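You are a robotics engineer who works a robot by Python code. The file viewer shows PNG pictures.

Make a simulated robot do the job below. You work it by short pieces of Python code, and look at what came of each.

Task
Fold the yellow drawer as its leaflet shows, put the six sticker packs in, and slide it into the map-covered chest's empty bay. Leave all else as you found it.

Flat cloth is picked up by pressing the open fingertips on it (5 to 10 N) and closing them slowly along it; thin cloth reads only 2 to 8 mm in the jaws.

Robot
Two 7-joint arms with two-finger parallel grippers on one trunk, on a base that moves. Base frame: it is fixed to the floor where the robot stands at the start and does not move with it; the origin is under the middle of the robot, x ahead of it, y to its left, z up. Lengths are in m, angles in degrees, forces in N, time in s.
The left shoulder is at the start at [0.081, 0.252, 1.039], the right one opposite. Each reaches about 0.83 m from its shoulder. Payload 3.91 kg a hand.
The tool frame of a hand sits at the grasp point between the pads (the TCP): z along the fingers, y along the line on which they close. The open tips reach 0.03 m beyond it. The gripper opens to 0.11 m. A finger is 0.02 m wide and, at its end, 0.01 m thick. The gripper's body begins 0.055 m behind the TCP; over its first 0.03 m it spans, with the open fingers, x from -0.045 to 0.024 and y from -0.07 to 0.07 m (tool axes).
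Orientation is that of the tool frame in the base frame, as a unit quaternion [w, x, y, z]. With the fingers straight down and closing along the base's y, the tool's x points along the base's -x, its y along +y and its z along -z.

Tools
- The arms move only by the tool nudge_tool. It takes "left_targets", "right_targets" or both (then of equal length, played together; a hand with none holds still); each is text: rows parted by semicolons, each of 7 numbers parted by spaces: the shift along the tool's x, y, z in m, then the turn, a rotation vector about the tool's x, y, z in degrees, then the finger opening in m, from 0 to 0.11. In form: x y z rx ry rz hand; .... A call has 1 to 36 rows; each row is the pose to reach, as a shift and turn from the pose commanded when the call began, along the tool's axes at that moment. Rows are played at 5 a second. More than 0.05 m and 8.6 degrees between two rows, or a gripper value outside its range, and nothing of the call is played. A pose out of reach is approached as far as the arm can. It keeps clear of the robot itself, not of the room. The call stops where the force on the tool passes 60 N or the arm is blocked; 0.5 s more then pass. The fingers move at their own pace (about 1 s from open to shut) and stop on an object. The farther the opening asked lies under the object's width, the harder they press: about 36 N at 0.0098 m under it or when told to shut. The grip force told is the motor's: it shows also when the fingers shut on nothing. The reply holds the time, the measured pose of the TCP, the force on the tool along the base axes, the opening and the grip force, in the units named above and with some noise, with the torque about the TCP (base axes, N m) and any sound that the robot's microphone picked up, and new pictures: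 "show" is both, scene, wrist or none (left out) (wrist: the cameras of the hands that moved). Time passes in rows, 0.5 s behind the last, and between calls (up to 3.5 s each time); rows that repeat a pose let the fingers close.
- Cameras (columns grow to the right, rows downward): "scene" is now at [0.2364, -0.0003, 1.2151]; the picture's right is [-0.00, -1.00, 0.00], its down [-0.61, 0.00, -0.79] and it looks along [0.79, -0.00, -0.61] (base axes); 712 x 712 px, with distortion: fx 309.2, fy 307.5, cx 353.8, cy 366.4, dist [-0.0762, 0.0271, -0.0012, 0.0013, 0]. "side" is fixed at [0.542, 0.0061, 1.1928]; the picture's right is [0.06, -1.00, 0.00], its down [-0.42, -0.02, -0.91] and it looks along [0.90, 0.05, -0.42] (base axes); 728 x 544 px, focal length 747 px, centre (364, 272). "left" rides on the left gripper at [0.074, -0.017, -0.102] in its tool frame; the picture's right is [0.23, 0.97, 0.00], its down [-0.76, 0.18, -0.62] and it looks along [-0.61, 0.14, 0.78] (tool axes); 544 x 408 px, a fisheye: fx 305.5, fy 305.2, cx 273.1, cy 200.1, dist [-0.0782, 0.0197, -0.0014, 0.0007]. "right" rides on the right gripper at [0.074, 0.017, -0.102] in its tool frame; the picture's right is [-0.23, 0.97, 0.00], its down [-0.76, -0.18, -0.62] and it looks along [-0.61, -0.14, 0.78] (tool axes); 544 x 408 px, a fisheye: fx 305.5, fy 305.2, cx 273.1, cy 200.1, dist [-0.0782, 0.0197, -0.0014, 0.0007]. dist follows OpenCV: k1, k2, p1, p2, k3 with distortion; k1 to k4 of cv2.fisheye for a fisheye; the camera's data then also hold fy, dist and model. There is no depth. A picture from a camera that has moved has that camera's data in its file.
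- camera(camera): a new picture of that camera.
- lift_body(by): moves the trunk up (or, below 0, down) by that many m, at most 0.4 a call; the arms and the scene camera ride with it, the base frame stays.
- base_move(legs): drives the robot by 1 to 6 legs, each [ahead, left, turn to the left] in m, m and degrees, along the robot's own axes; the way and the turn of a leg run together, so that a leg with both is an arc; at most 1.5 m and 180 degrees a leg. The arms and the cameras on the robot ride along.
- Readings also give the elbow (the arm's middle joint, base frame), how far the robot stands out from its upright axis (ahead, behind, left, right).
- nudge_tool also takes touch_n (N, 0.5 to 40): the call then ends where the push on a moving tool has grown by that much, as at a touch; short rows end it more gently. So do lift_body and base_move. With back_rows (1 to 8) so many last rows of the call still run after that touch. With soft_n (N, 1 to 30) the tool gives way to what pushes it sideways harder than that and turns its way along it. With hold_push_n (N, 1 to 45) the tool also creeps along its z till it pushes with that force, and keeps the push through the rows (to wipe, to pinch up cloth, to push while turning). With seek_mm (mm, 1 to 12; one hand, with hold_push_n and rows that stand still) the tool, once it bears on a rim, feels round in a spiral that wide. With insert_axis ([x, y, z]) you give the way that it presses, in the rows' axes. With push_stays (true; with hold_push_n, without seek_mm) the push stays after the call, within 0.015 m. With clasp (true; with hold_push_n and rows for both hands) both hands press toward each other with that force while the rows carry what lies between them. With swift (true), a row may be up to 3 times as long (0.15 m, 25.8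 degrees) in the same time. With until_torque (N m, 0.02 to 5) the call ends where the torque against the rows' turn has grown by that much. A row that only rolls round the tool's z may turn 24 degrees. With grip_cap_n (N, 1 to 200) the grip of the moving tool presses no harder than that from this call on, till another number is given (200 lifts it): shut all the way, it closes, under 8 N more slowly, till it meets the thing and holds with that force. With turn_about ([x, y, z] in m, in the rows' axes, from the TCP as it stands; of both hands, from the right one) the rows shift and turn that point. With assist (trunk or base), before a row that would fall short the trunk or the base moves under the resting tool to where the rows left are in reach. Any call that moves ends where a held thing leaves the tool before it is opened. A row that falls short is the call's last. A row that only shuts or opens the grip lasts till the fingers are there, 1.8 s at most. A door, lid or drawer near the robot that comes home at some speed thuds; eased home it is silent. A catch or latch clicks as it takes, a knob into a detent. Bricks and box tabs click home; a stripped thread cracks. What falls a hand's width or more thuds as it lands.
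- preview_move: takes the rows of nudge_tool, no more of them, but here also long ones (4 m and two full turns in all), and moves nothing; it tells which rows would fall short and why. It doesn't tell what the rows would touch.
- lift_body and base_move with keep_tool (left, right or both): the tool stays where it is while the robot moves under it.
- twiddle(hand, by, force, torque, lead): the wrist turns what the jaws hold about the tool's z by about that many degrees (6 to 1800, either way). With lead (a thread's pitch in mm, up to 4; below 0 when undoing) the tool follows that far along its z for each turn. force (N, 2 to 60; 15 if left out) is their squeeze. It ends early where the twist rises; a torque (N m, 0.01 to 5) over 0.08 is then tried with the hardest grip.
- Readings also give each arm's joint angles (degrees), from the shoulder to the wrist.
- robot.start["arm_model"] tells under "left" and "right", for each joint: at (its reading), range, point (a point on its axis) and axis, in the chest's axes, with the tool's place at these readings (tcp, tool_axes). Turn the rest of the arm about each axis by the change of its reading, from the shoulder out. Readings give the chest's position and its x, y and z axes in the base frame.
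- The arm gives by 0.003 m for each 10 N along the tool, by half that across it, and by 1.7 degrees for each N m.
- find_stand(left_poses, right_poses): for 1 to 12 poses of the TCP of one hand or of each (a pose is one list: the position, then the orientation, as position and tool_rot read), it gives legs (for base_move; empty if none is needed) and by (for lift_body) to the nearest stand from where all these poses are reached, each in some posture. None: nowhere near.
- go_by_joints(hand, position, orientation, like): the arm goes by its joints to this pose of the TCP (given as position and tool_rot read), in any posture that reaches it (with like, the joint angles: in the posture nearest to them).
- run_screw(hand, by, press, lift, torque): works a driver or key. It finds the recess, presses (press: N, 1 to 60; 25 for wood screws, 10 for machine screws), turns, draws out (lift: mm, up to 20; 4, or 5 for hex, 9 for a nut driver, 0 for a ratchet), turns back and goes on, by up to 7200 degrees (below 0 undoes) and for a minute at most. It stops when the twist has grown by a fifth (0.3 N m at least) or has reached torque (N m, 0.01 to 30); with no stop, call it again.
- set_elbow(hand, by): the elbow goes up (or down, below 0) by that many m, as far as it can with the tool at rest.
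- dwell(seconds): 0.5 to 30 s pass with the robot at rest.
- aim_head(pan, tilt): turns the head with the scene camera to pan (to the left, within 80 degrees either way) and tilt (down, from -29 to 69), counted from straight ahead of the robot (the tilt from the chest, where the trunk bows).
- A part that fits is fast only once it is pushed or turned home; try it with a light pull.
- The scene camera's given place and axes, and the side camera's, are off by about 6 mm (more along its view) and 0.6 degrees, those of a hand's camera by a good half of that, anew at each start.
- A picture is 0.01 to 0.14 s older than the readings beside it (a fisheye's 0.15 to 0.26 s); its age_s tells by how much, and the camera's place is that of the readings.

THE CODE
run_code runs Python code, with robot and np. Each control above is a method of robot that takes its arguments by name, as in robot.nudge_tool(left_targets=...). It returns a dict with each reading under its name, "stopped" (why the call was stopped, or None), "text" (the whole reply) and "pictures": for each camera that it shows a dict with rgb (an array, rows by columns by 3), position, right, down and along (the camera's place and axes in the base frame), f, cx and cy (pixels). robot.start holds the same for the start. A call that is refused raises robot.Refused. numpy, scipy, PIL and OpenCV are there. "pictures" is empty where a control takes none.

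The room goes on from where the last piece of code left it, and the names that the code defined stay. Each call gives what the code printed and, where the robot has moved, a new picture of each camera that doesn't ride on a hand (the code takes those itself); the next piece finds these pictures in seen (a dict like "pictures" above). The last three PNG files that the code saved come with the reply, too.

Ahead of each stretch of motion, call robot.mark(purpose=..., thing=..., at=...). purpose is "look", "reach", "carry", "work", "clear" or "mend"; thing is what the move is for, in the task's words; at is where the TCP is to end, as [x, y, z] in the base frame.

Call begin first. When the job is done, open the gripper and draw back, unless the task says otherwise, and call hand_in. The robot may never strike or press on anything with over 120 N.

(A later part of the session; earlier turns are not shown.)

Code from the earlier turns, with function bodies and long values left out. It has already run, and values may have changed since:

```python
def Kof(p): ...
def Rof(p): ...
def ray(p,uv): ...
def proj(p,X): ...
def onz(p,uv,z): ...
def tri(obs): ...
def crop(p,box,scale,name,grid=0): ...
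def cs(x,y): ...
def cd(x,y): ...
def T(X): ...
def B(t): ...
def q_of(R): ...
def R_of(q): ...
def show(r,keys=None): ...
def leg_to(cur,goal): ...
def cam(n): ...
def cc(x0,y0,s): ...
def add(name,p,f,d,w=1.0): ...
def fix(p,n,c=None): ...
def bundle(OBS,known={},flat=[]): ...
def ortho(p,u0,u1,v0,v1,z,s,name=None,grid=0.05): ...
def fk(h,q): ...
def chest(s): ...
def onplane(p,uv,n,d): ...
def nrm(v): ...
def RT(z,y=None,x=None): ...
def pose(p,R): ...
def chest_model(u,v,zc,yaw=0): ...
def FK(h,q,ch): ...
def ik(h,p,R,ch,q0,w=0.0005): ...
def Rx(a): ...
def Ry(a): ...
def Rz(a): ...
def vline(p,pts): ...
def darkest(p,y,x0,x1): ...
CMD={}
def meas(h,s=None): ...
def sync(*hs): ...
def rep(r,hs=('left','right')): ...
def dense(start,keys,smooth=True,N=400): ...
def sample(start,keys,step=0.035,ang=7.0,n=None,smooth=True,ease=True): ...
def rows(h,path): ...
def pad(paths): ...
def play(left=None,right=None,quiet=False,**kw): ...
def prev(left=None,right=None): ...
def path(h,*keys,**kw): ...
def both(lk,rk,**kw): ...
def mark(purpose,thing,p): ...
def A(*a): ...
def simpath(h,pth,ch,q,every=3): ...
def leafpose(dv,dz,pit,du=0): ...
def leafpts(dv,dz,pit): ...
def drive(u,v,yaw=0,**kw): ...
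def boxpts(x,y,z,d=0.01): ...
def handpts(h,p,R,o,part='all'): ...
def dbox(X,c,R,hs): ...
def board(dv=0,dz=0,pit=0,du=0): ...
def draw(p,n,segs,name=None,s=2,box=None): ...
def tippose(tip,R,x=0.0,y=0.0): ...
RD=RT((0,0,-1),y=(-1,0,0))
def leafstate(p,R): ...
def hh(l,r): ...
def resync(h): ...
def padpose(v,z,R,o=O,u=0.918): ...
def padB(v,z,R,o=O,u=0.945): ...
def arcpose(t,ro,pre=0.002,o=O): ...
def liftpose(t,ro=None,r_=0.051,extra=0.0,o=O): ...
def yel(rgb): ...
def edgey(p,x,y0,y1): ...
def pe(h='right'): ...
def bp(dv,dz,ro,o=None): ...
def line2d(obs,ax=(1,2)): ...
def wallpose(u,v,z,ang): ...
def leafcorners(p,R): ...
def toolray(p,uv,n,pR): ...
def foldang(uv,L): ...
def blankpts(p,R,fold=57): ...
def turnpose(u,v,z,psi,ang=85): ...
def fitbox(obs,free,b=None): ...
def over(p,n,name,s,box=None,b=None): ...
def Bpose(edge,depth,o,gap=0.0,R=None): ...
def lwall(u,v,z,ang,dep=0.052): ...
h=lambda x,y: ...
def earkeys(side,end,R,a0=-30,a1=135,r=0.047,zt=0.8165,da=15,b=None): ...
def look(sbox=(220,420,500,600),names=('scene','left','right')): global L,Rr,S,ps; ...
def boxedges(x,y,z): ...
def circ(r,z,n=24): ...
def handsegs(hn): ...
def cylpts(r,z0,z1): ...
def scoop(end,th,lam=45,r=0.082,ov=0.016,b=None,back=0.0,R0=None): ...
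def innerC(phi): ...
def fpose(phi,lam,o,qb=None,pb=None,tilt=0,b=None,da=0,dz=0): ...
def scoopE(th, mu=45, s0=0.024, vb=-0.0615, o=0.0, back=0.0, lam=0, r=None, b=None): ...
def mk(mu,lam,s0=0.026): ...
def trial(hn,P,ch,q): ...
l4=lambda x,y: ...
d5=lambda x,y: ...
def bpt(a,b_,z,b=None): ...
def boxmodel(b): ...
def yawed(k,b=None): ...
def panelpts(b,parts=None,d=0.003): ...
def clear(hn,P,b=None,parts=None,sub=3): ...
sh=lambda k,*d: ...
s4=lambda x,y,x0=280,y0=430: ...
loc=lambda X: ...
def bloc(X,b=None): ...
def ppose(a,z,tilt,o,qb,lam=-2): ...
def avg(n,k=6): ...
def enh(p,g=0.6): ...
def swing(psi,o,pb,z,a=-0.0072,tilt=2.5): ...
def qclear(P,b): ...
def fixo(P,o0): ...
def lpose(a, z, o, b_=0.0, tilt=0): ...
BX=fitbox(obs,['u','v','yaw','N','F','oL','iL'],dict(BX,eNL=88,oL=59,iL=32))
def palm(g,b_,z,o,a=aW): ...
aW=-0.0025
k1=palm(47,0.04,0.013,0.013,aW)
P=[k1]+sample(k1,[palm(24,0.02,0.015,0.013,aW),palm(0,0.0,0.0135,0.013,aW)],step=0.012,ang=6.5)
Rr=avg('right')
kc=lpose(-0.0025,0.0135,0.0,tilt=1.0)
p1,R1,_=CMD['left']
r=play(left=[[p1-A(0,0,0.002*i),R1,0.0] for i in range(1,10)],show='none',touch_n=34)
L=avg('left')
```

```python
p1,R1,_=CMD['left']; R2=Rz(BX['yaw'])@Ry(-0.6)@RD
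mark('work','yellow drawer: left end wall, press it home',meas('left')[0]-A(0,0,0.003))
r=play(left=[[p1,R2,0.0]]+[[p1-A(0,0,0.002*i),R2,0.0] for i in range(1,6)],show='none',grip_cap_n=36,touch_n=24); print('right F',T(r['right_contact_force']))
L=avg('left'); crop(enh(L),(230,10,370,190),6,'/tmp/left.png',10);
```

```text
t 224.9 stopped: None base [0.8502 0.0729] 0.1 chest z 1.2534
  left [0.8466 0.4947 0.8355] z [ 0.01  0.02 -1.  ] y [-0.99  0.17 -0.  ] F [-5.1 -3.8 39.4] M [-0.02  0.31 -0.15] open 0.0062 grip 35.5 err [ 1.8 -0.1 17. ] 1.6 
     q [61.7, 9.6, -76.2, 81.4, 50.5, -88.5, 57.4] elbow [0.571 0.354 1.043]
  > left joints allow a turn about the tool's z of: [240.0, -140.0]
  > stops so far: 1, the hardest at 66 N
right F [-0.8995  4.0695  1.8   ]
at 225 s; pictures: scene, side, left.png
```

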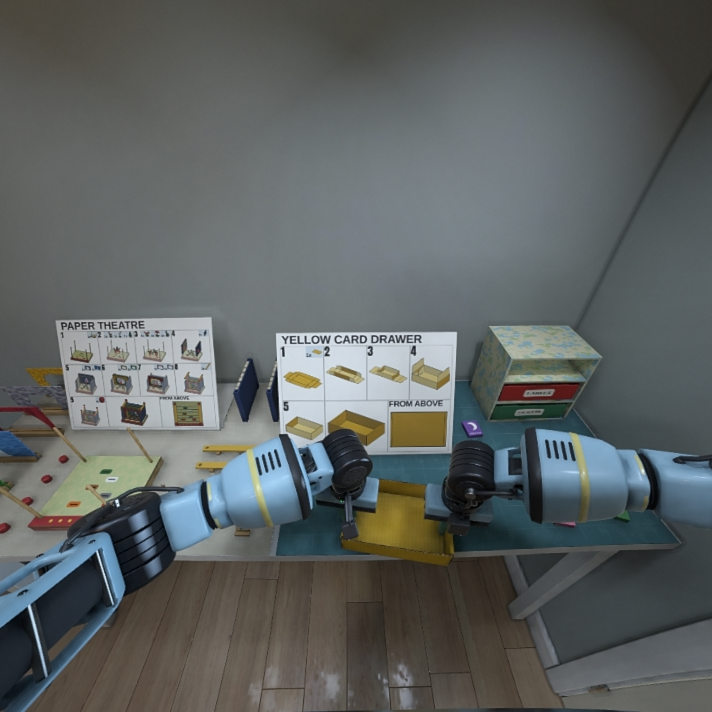

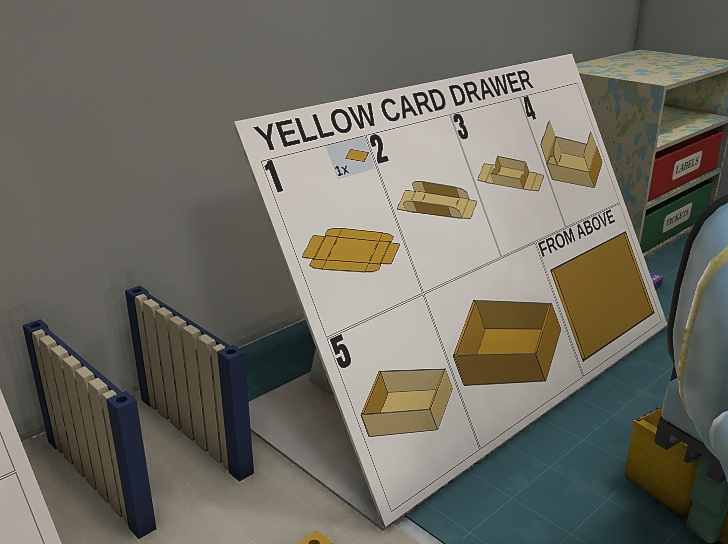

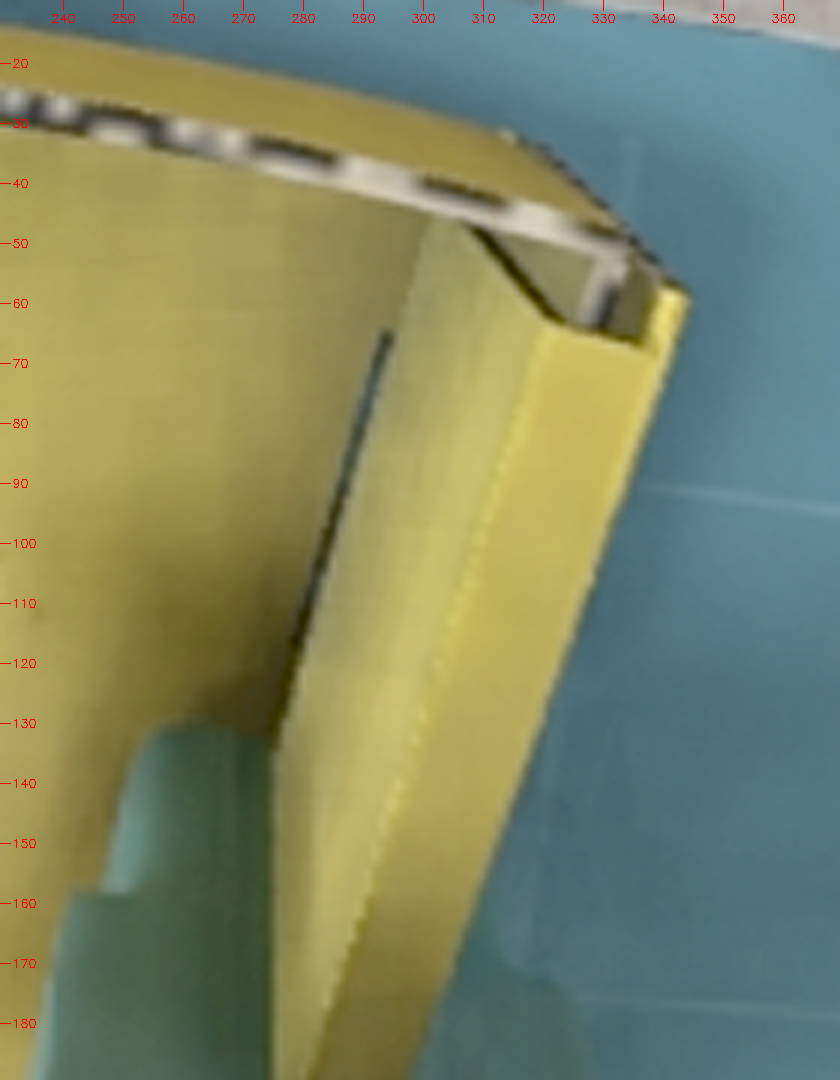

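```python
L=avg('left'); Rr=avg('right'); S=avg('scene')
crop(L,(0,0,544,408),2,'/tmp/left.png',50)
crop(Rr,(0,0,544,408),2,'/tmp/right.png',50)
crop(S,(240,420,480,620),4,'/tmp/scene.png',20)
```

```text
at 225 s; pictures: left.png, right.png, scene.png
```

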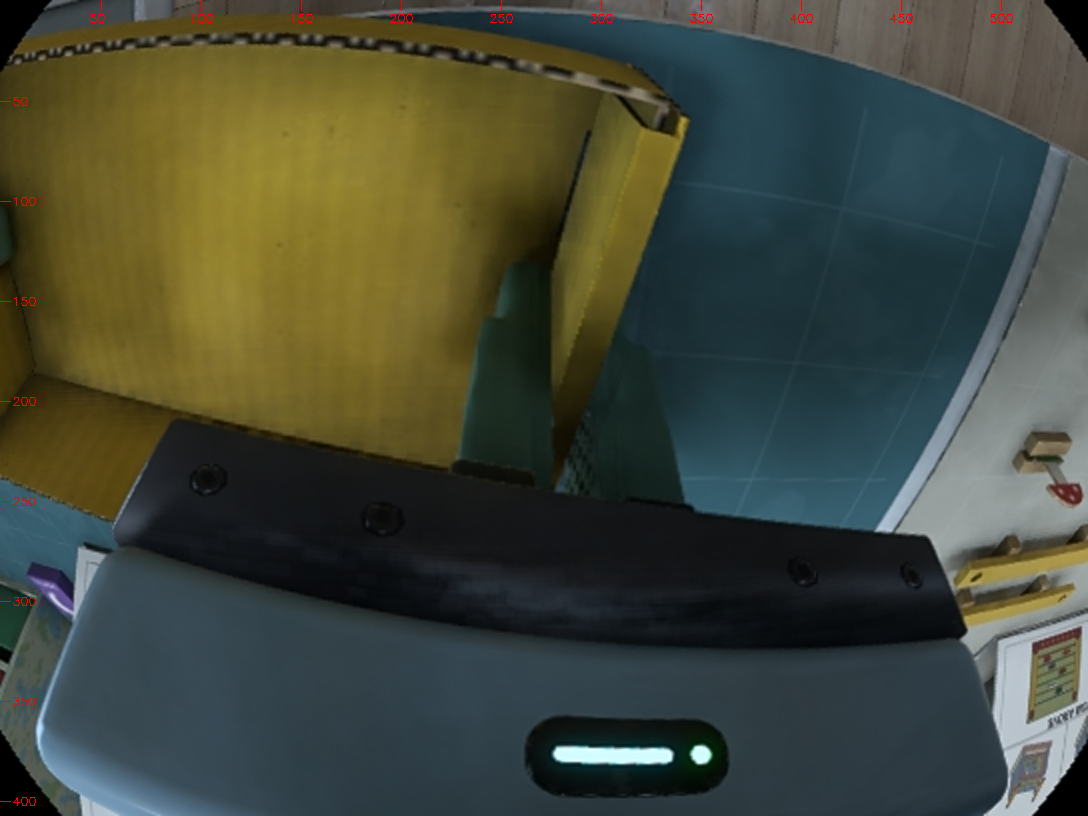

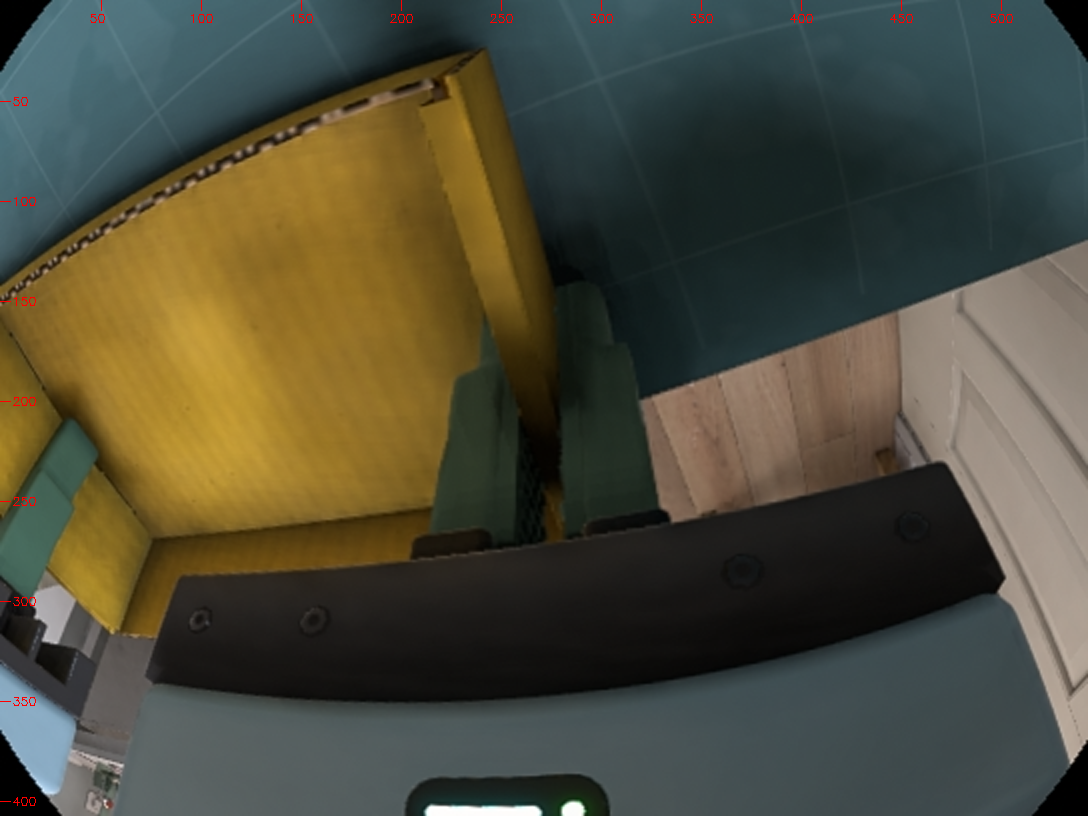

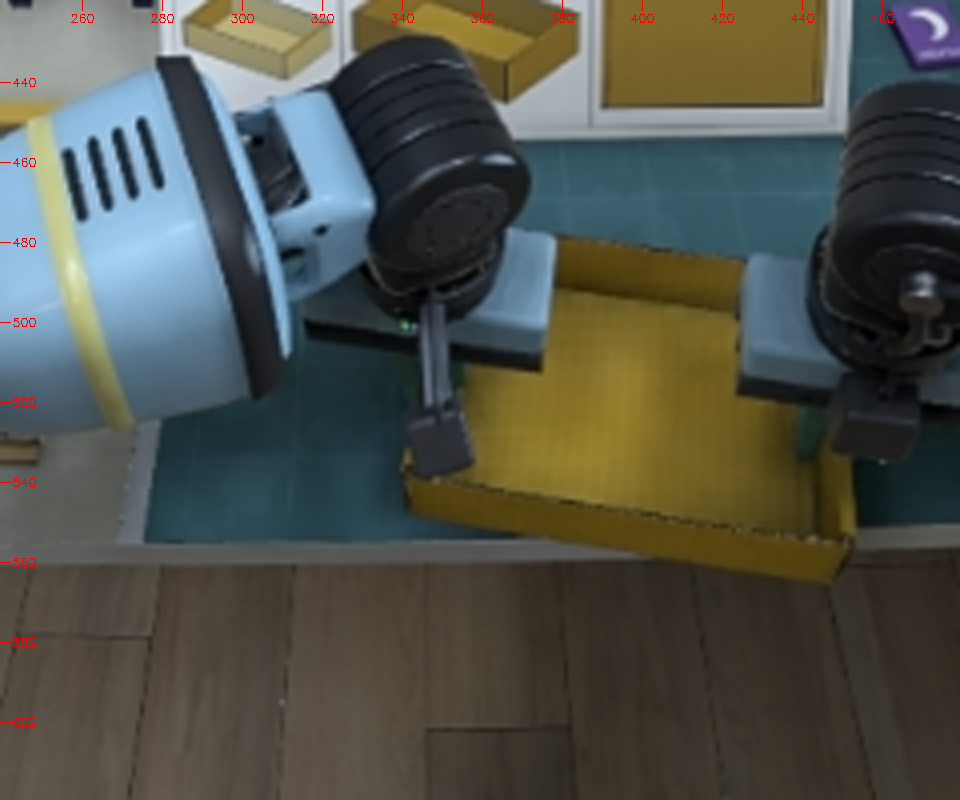

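```python
L=avg('left',12); Rr=avg('right',12)
crop(enh(L),(240,20,370,160),8,'/tmp/left.png',10)
crop(enh(Rr),(170,10,300,150),8,'/tmp/right.png',10)
crop(enh(Rr),(0,140,140,330),6,'/tmp/right2.png',10)
```

```text
at 225 s; pictures: left.png, right.png, right2.png
```

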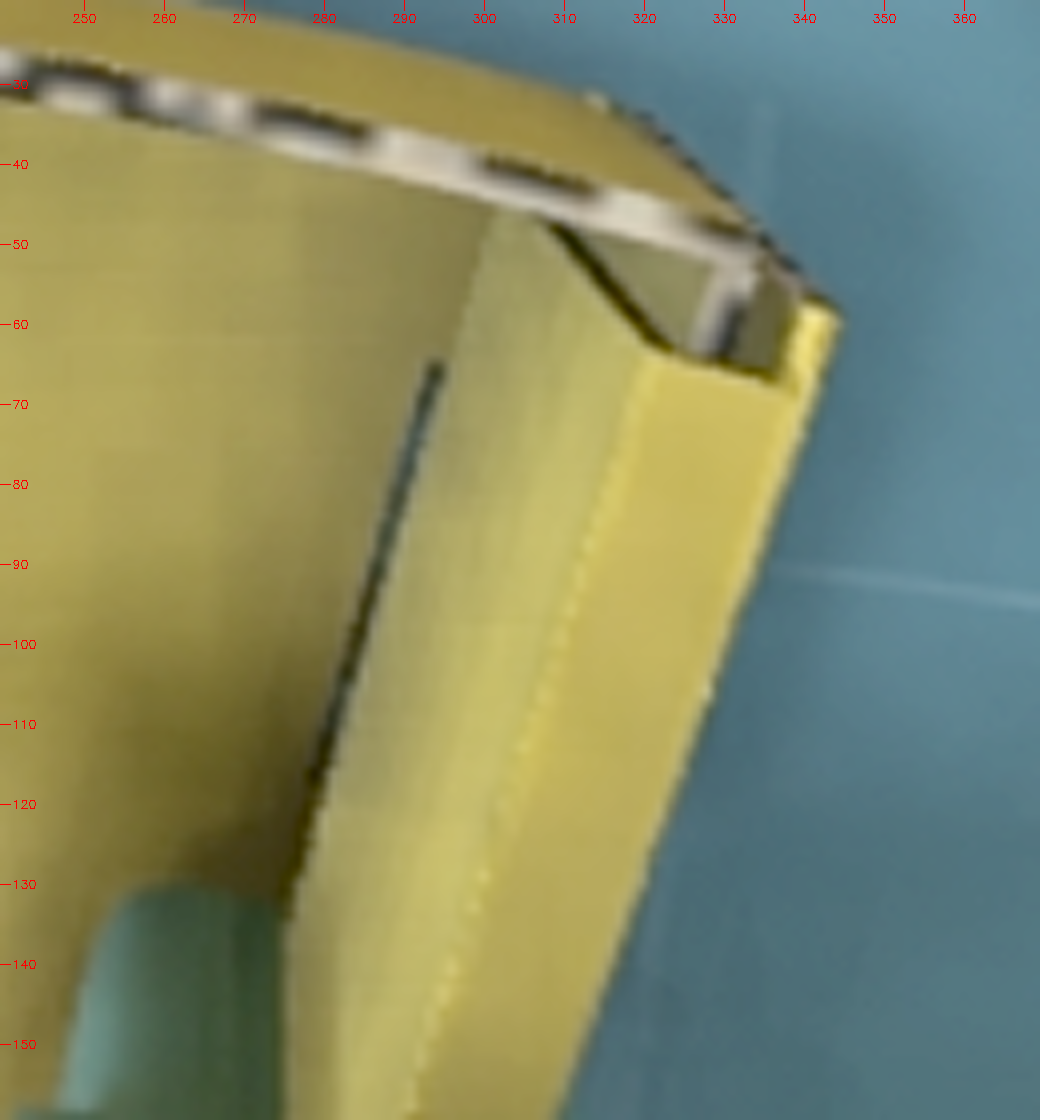

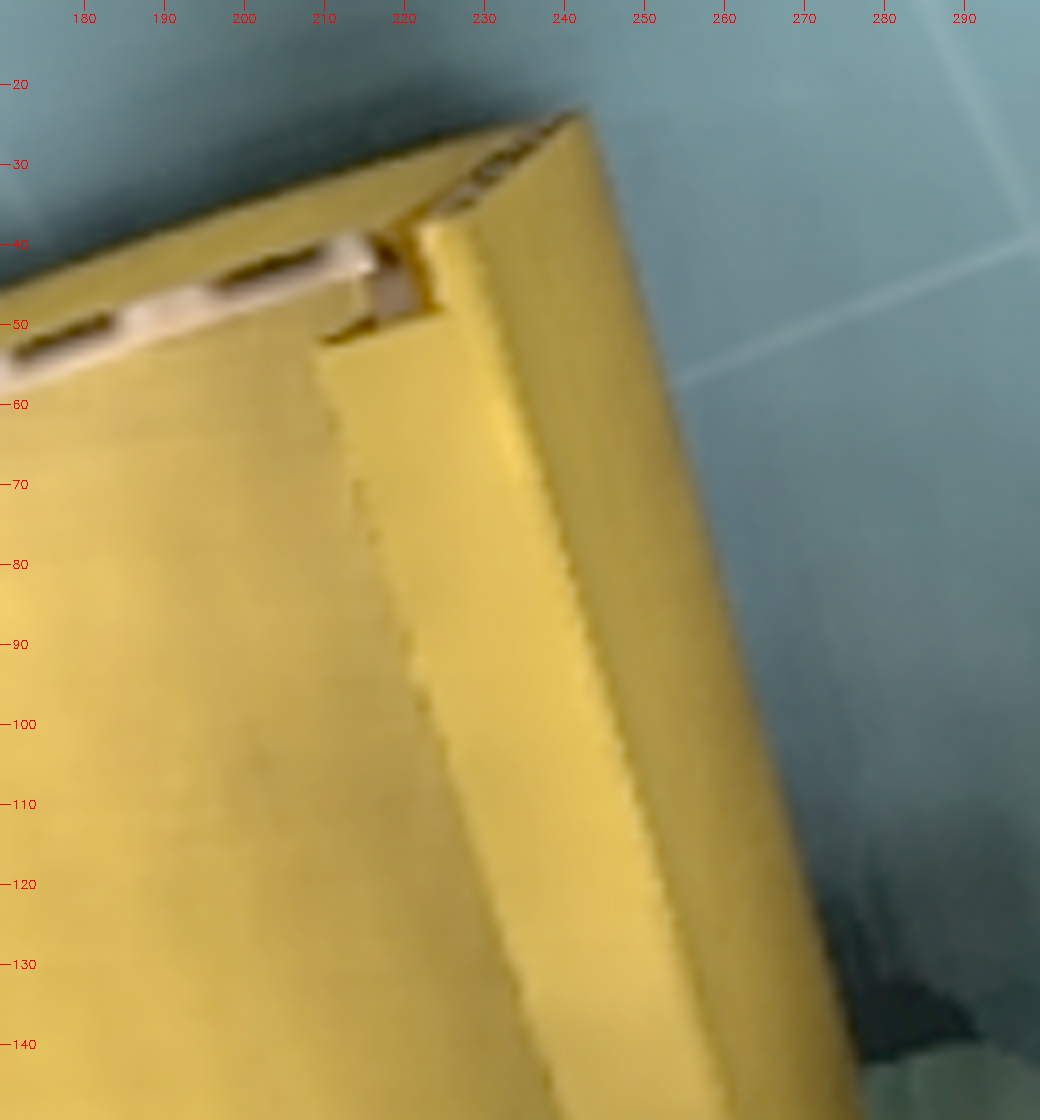

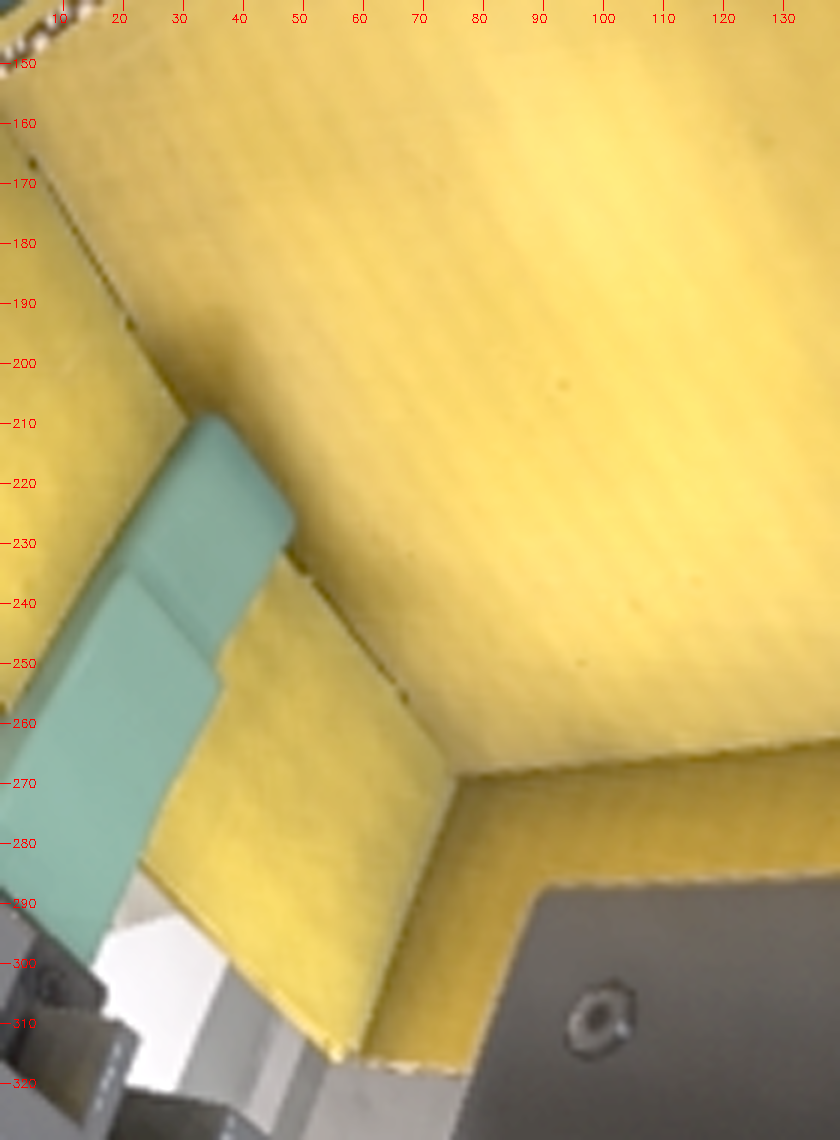

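```python
p,R=meas('left'); R0=CMD['left'][1]
mark('work','yellow drawer, left inner wall',p)
k0=[A(0.8455,0.4948,0.8335),R0,0.0]; k1=[A(0.8458,0.4948,0.8365),R0,0.016]
P=path('left',k0,n=3)+[[k0[0],R0,0.016],k1,k1]
r=play(left=P)
L2=avg('left',12); R2=avg('right',12)
crop(enh(L2),(240,20,370,160),8,'/tmp/left.png',10)
crop(enh(R2),(0,140,140,330),6,'/tmp/right2.png',10)
```

```text
t 227.3 stopped: None base [0.8503 0.0729] 0.1 chest z 1.2508
  left [0.846  0.4932 0.8365] z [ 0.01  0.02 -1.  ] y [-0.99  0.16 -0.01] F [ 0.3 -0.7  0. ] M [ 0.    0.   -0.02] open 0.0158 grip 0.2 err [ 0.2 -1.6  0. ] 1.1 
     q [61.5, 9.7, -75.9, 82.2, 50.6, -89.1, 58.2] elbow [0.571 0.35  1.045]
  > left joints allow a turn about the tool's z of: [240.0, -140.0]
  > stops so far: 1, the hardest at 66 N
at 227 s; pictures: scene, side, left.png, right2.png
```

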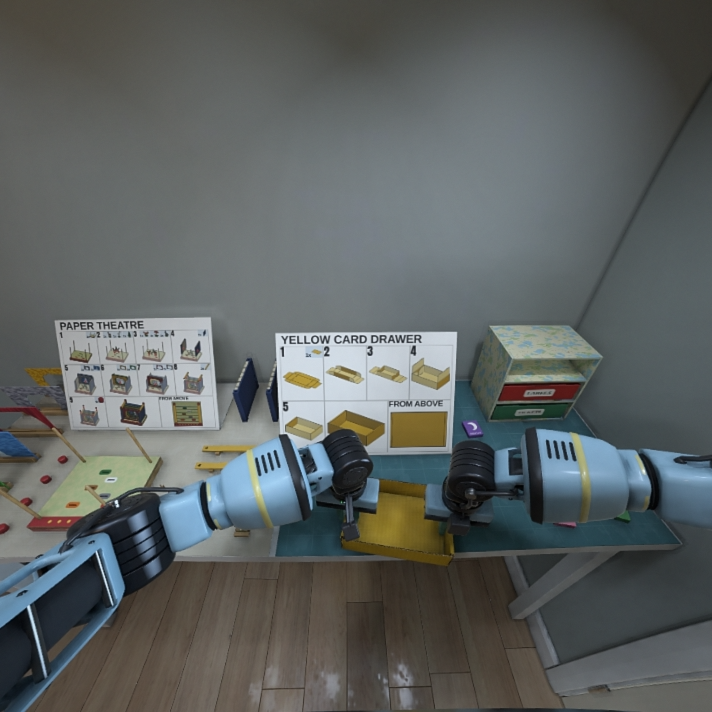

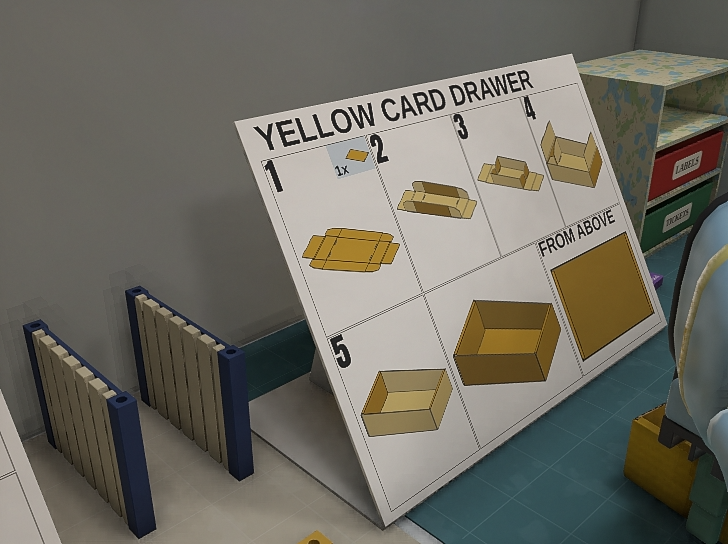

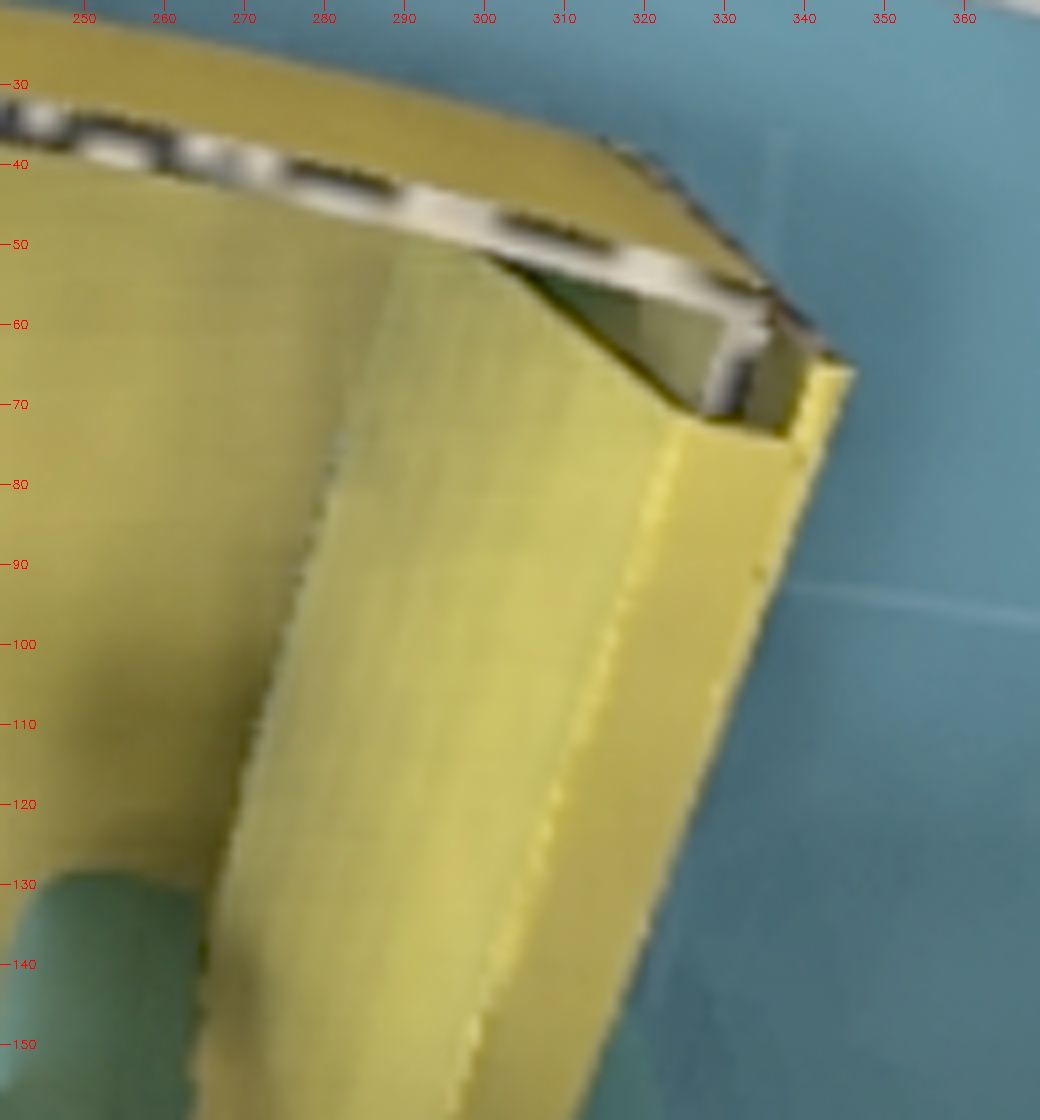

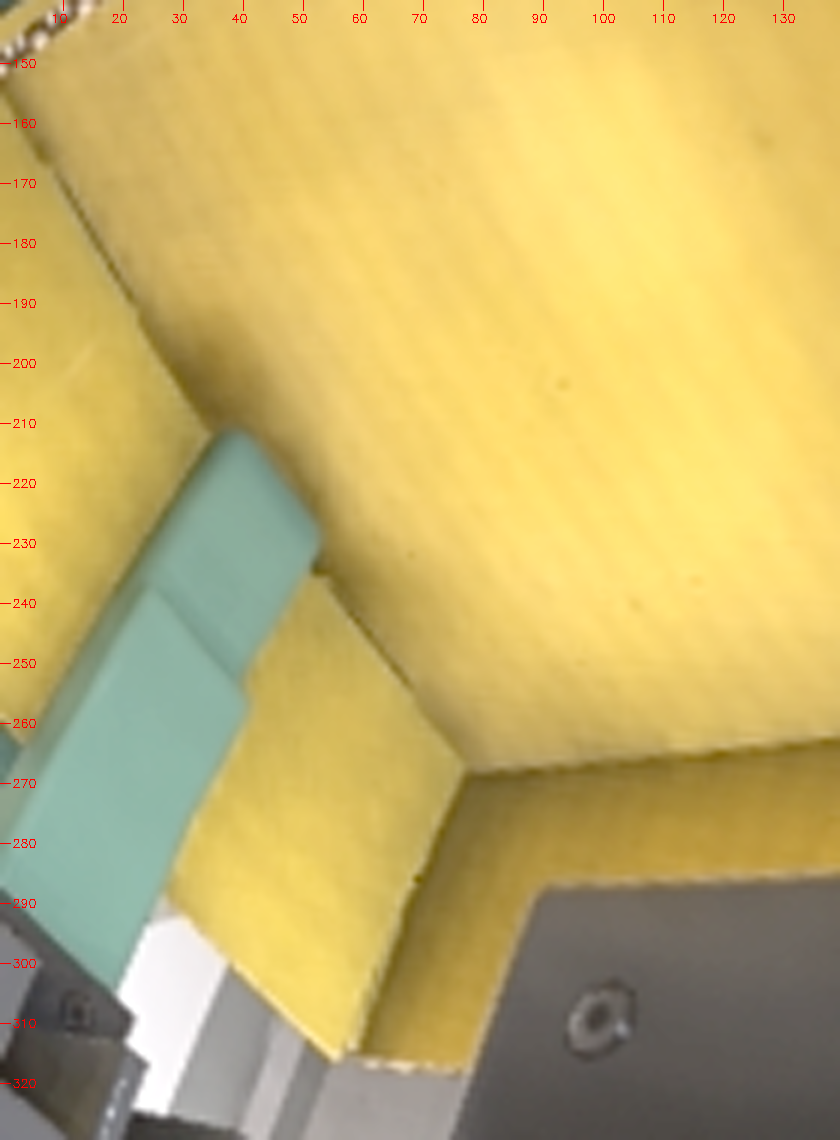

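```python
print(aW, bloc(A(0.8466,0.4947,0.8355)), bloc(meas('left')[0]))
k=palm(47,0.04,0.0145,0.016); print(k)
```

```text
-0.0025 [-0.0978  0.0001  0.0325] [-0.0981 -0.0015  0.0335]
[array([0.8491, 0.5124, 0.838 ]), array([[-0.112 , -0.9864,  0.1201],
       [-0.6727,  0.1642,  0.7214],
       [-0.7314,  0.    , -0.682 ]]), 0.016]
at 227 s; pictures: none, as the robot has not moved
```

```python
aW=-0.004
ks=[palm(15,0.012,0.008,0.016,aW),palm(32,0.027,0.012,0.016,aW),palm(47,0.04,0.0155,0.016,aW)]
P=path('left',*ks,ang=8)
for k in P:
    e=bloc(k[0]+k[1]@A(0.024,0,-0.055)); t1=bloc(k[0]+k[1]@A(0.01,0,0.03)); print(e.round(4),t1.round(4),round(hh(k,CMD['right']),3))
mark('work','yellow drawer, left inner wall',ks[-1][0])
r=play(left=P,touch_n=8,grip_cap_n=18)
if not r['stopped']:
    k=[ks[-1][0],ks[-1][1],0.0]
    r=play(left=[k,k])
L2=avg('left',6); R2=avg('right',12)
crop(enh(L2),(0,0,544,408),2,'/tmp/left.png',50)
crop(enh(R2),(0,140,140,330),6,'/tmp/right2.png',10)
```

```text
[-0.0987 -0.0269  0.0879] [-0.0981 -0.0066  0.0042] 0.07
[-0.0982 -0.0317  0.0854] [-0.098  -0.0001  0.0053] 0.069
[-0.0979 -0.0353  0.0807] [-0.0979  0.0069  0.0056] 0.069
[-0.098  -0.0376  0.0749] [-0.098   0.0144  0.0062] 0.069
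[-0.098  -0.0388  0.068 ] [-0.098   0.0221  0.0071] 0.069
[-0.098  -0.0389  0.0599] [-0.098   0.0297  0.0078] 0.069
[-0.098  -0.0385  0.0559] [-0.098   0.0332  0.0082] 0.069
t 229.6 stopped: None base [0.8503 0.0729] 0.1 chest z 1.2512
  left [0.8486 0.5106 0.8383] z [ 0.12  0.73 -0.67] y [-0.99  0.16 -0.  ] F [ 0.6 -0.4  1.1] M [-0.01 -0.01  0.01] open 0.0158 grip 0.8 err [-0.7 -1.9 -0.7] 0.6 
     q [55.0, 17.4, -89.1, 98.9, -2.2, -74.5, 83.2] elbow [0.527 0.317 1.017]
  > left joints allow a turn about the tool's z of: [310.0, -130.0]
  > stops so far: 1, the hardest at 66 N
t 230.8 stopped: None base [0.8503 0.0729] 0.1 chest z 1.2512
  left [0.8487 0.5103 0.8386] z [ 0.13  0.73 -0.67] y [-0.98  0.17 -0.  ] F [-0.4 -1.8  0.2] M [-0.01 -0.04 -0.32] open 0.0057 grip 18.7 err [-0.6 -2.1 -0.4] 1.1 
     q [55.0, 17.6, -89.2, 99.1, -2.6, -74.0, 83.1] elbow [0.525 0.315 1.014]
  > left joints allow a turn about the tool's z of: [310.0, -130.0]
  > stops so far: 1, the hardest at 66 N
  > left_mean force [-0.76, -0.72, 0.22]
  > right_mean force [0.88, 1.26, 2.6]
at 231 s; pictures: scene, side, left.png, right2.png
```

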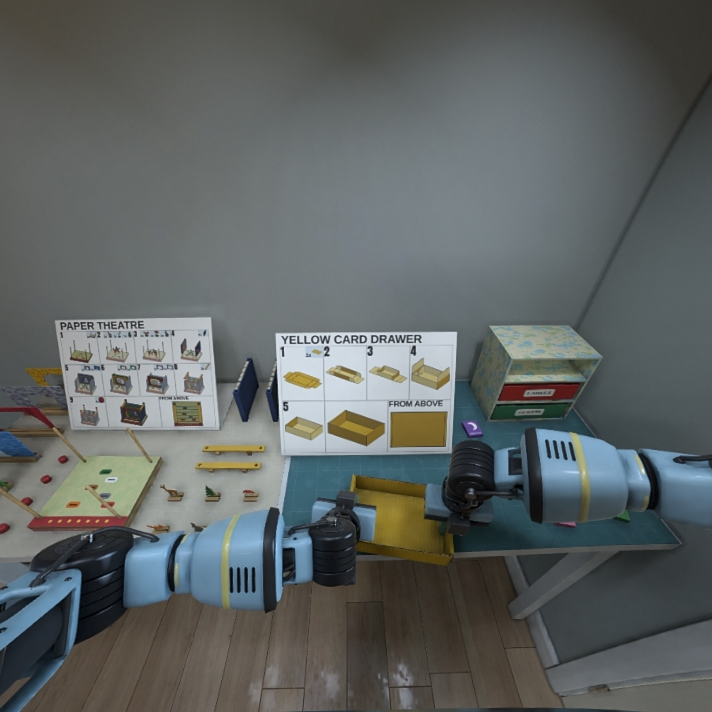

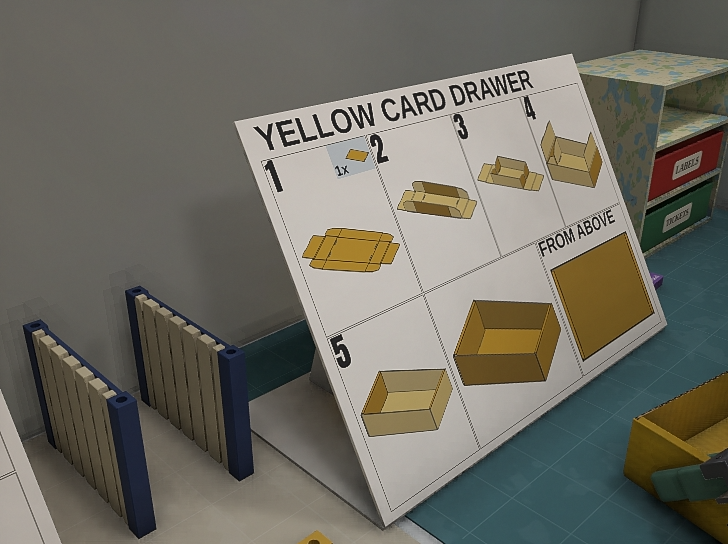

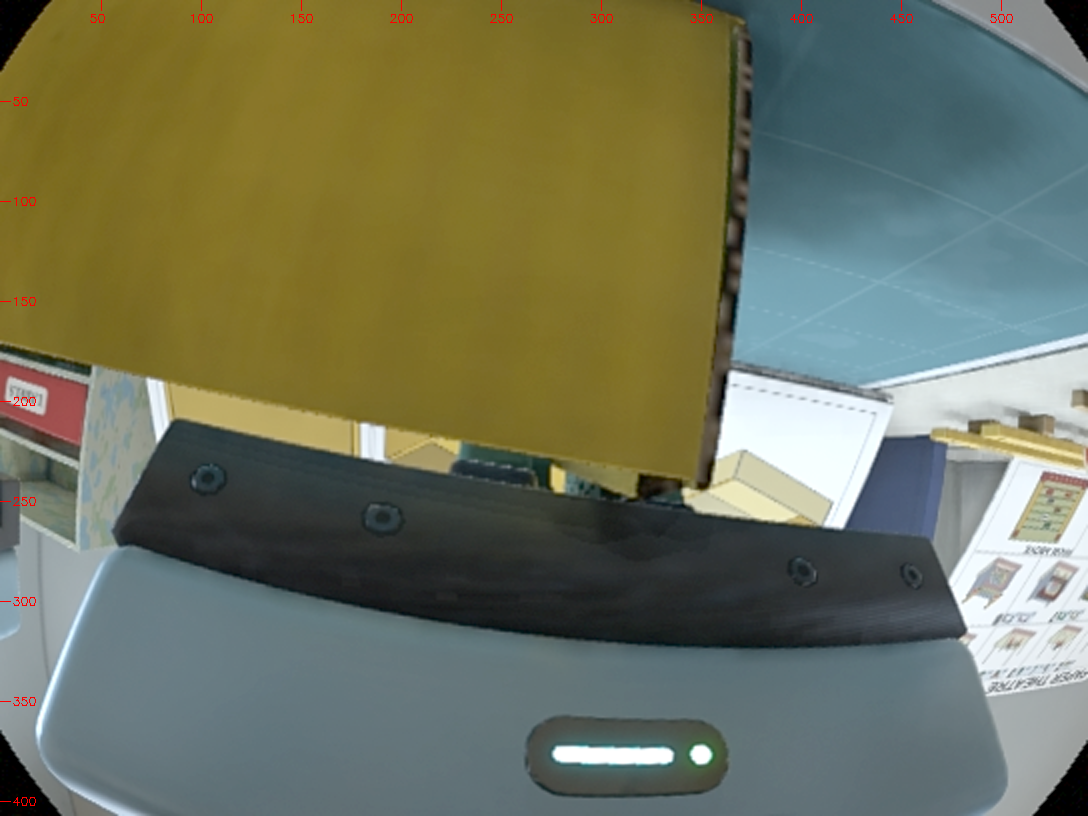

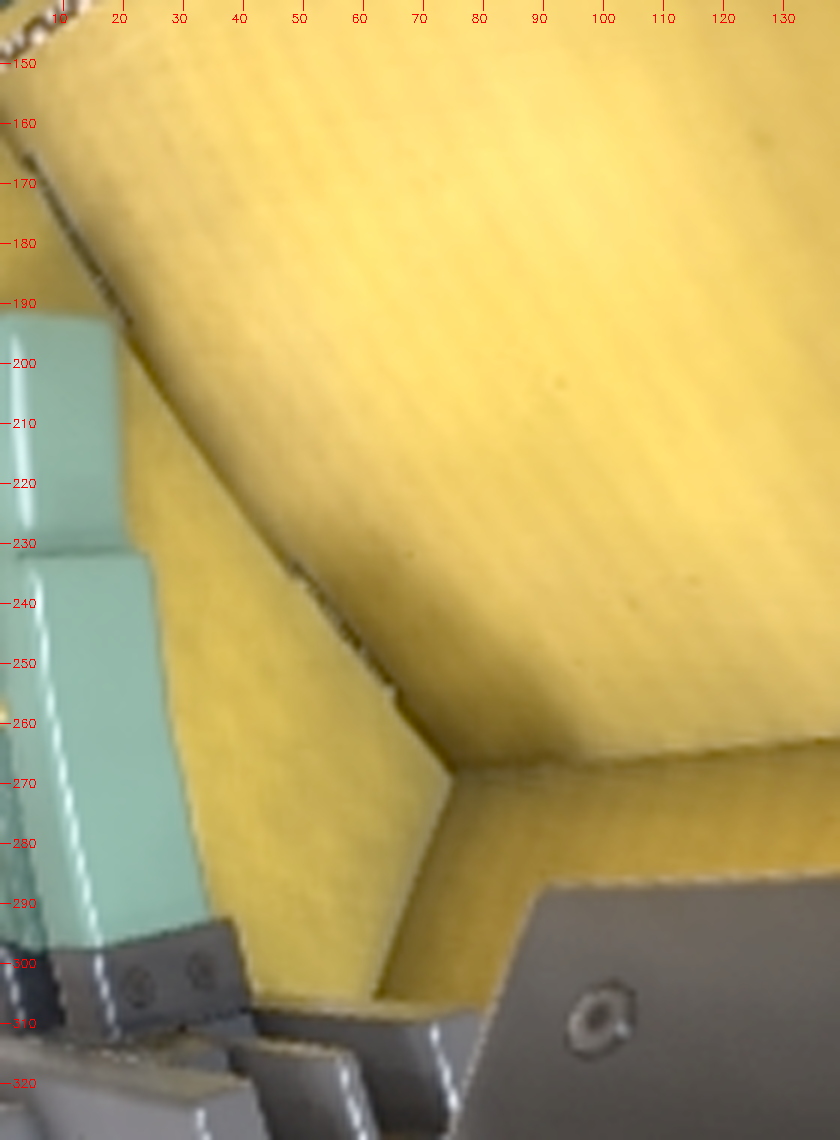

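```python
k0=CMD['left']
k1=sh(k0,0,0,-0.022)
mark('work','yellow drawer, left inner wall',k0[0]-A(0,0,0.005))
P=path('left',k1,step=0.003,ease=False)
r=play(left=P,touch_n=38)
R2=avg('right',12); SD=avg('side',4)
crop(enh(R2),(0,140,140,330),6,'/tmp/right2.png',10)
crop(enh(SD),(600,360,728,544),6,'/tmp/side.png',10)
print(bloc(meas('left')[0]+meas('left')[1]@A(0.024,0,-0.055)))
```

```text
t 233.0 stopped: stopped in row 8 (left hand): the force on the tool changed by as much as was asked; the commanded pose now lies on the row's line, as far along as the tool got base [0.8503 0.0729] 0.1 chest z 1.2507
  left [0.8494 0.511  0.8349] z [ 0.13  0.72 -0.68] y [-0.98  0.18  0.  ] F [-1.9 -0.1  0.2] M [-0.25  0.05 -0.24] open 0.0063 grip 19.2 err [ 0.1 -1.4 17.9] 0.7 
     q [55.5, 17.3, -89.5, 98.5, -1.6, -73.8, 82.8] elbow [0.527 0.319 1.016]
  > left joints allow a turn about the tool's z of: [310.0, -130.0]
  > heard: click, click
  > stops so far: 1, the hardest at 66 N
  > stopped in row 8 (left hand): the force on the tool changed by as much as was asked; the commanded pose now lies on the row's line, as far along as the tool got
[-0.0983 -0.0399  0.0517]
at 233 s; pictures: scene, side, right2.png, side.png
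```

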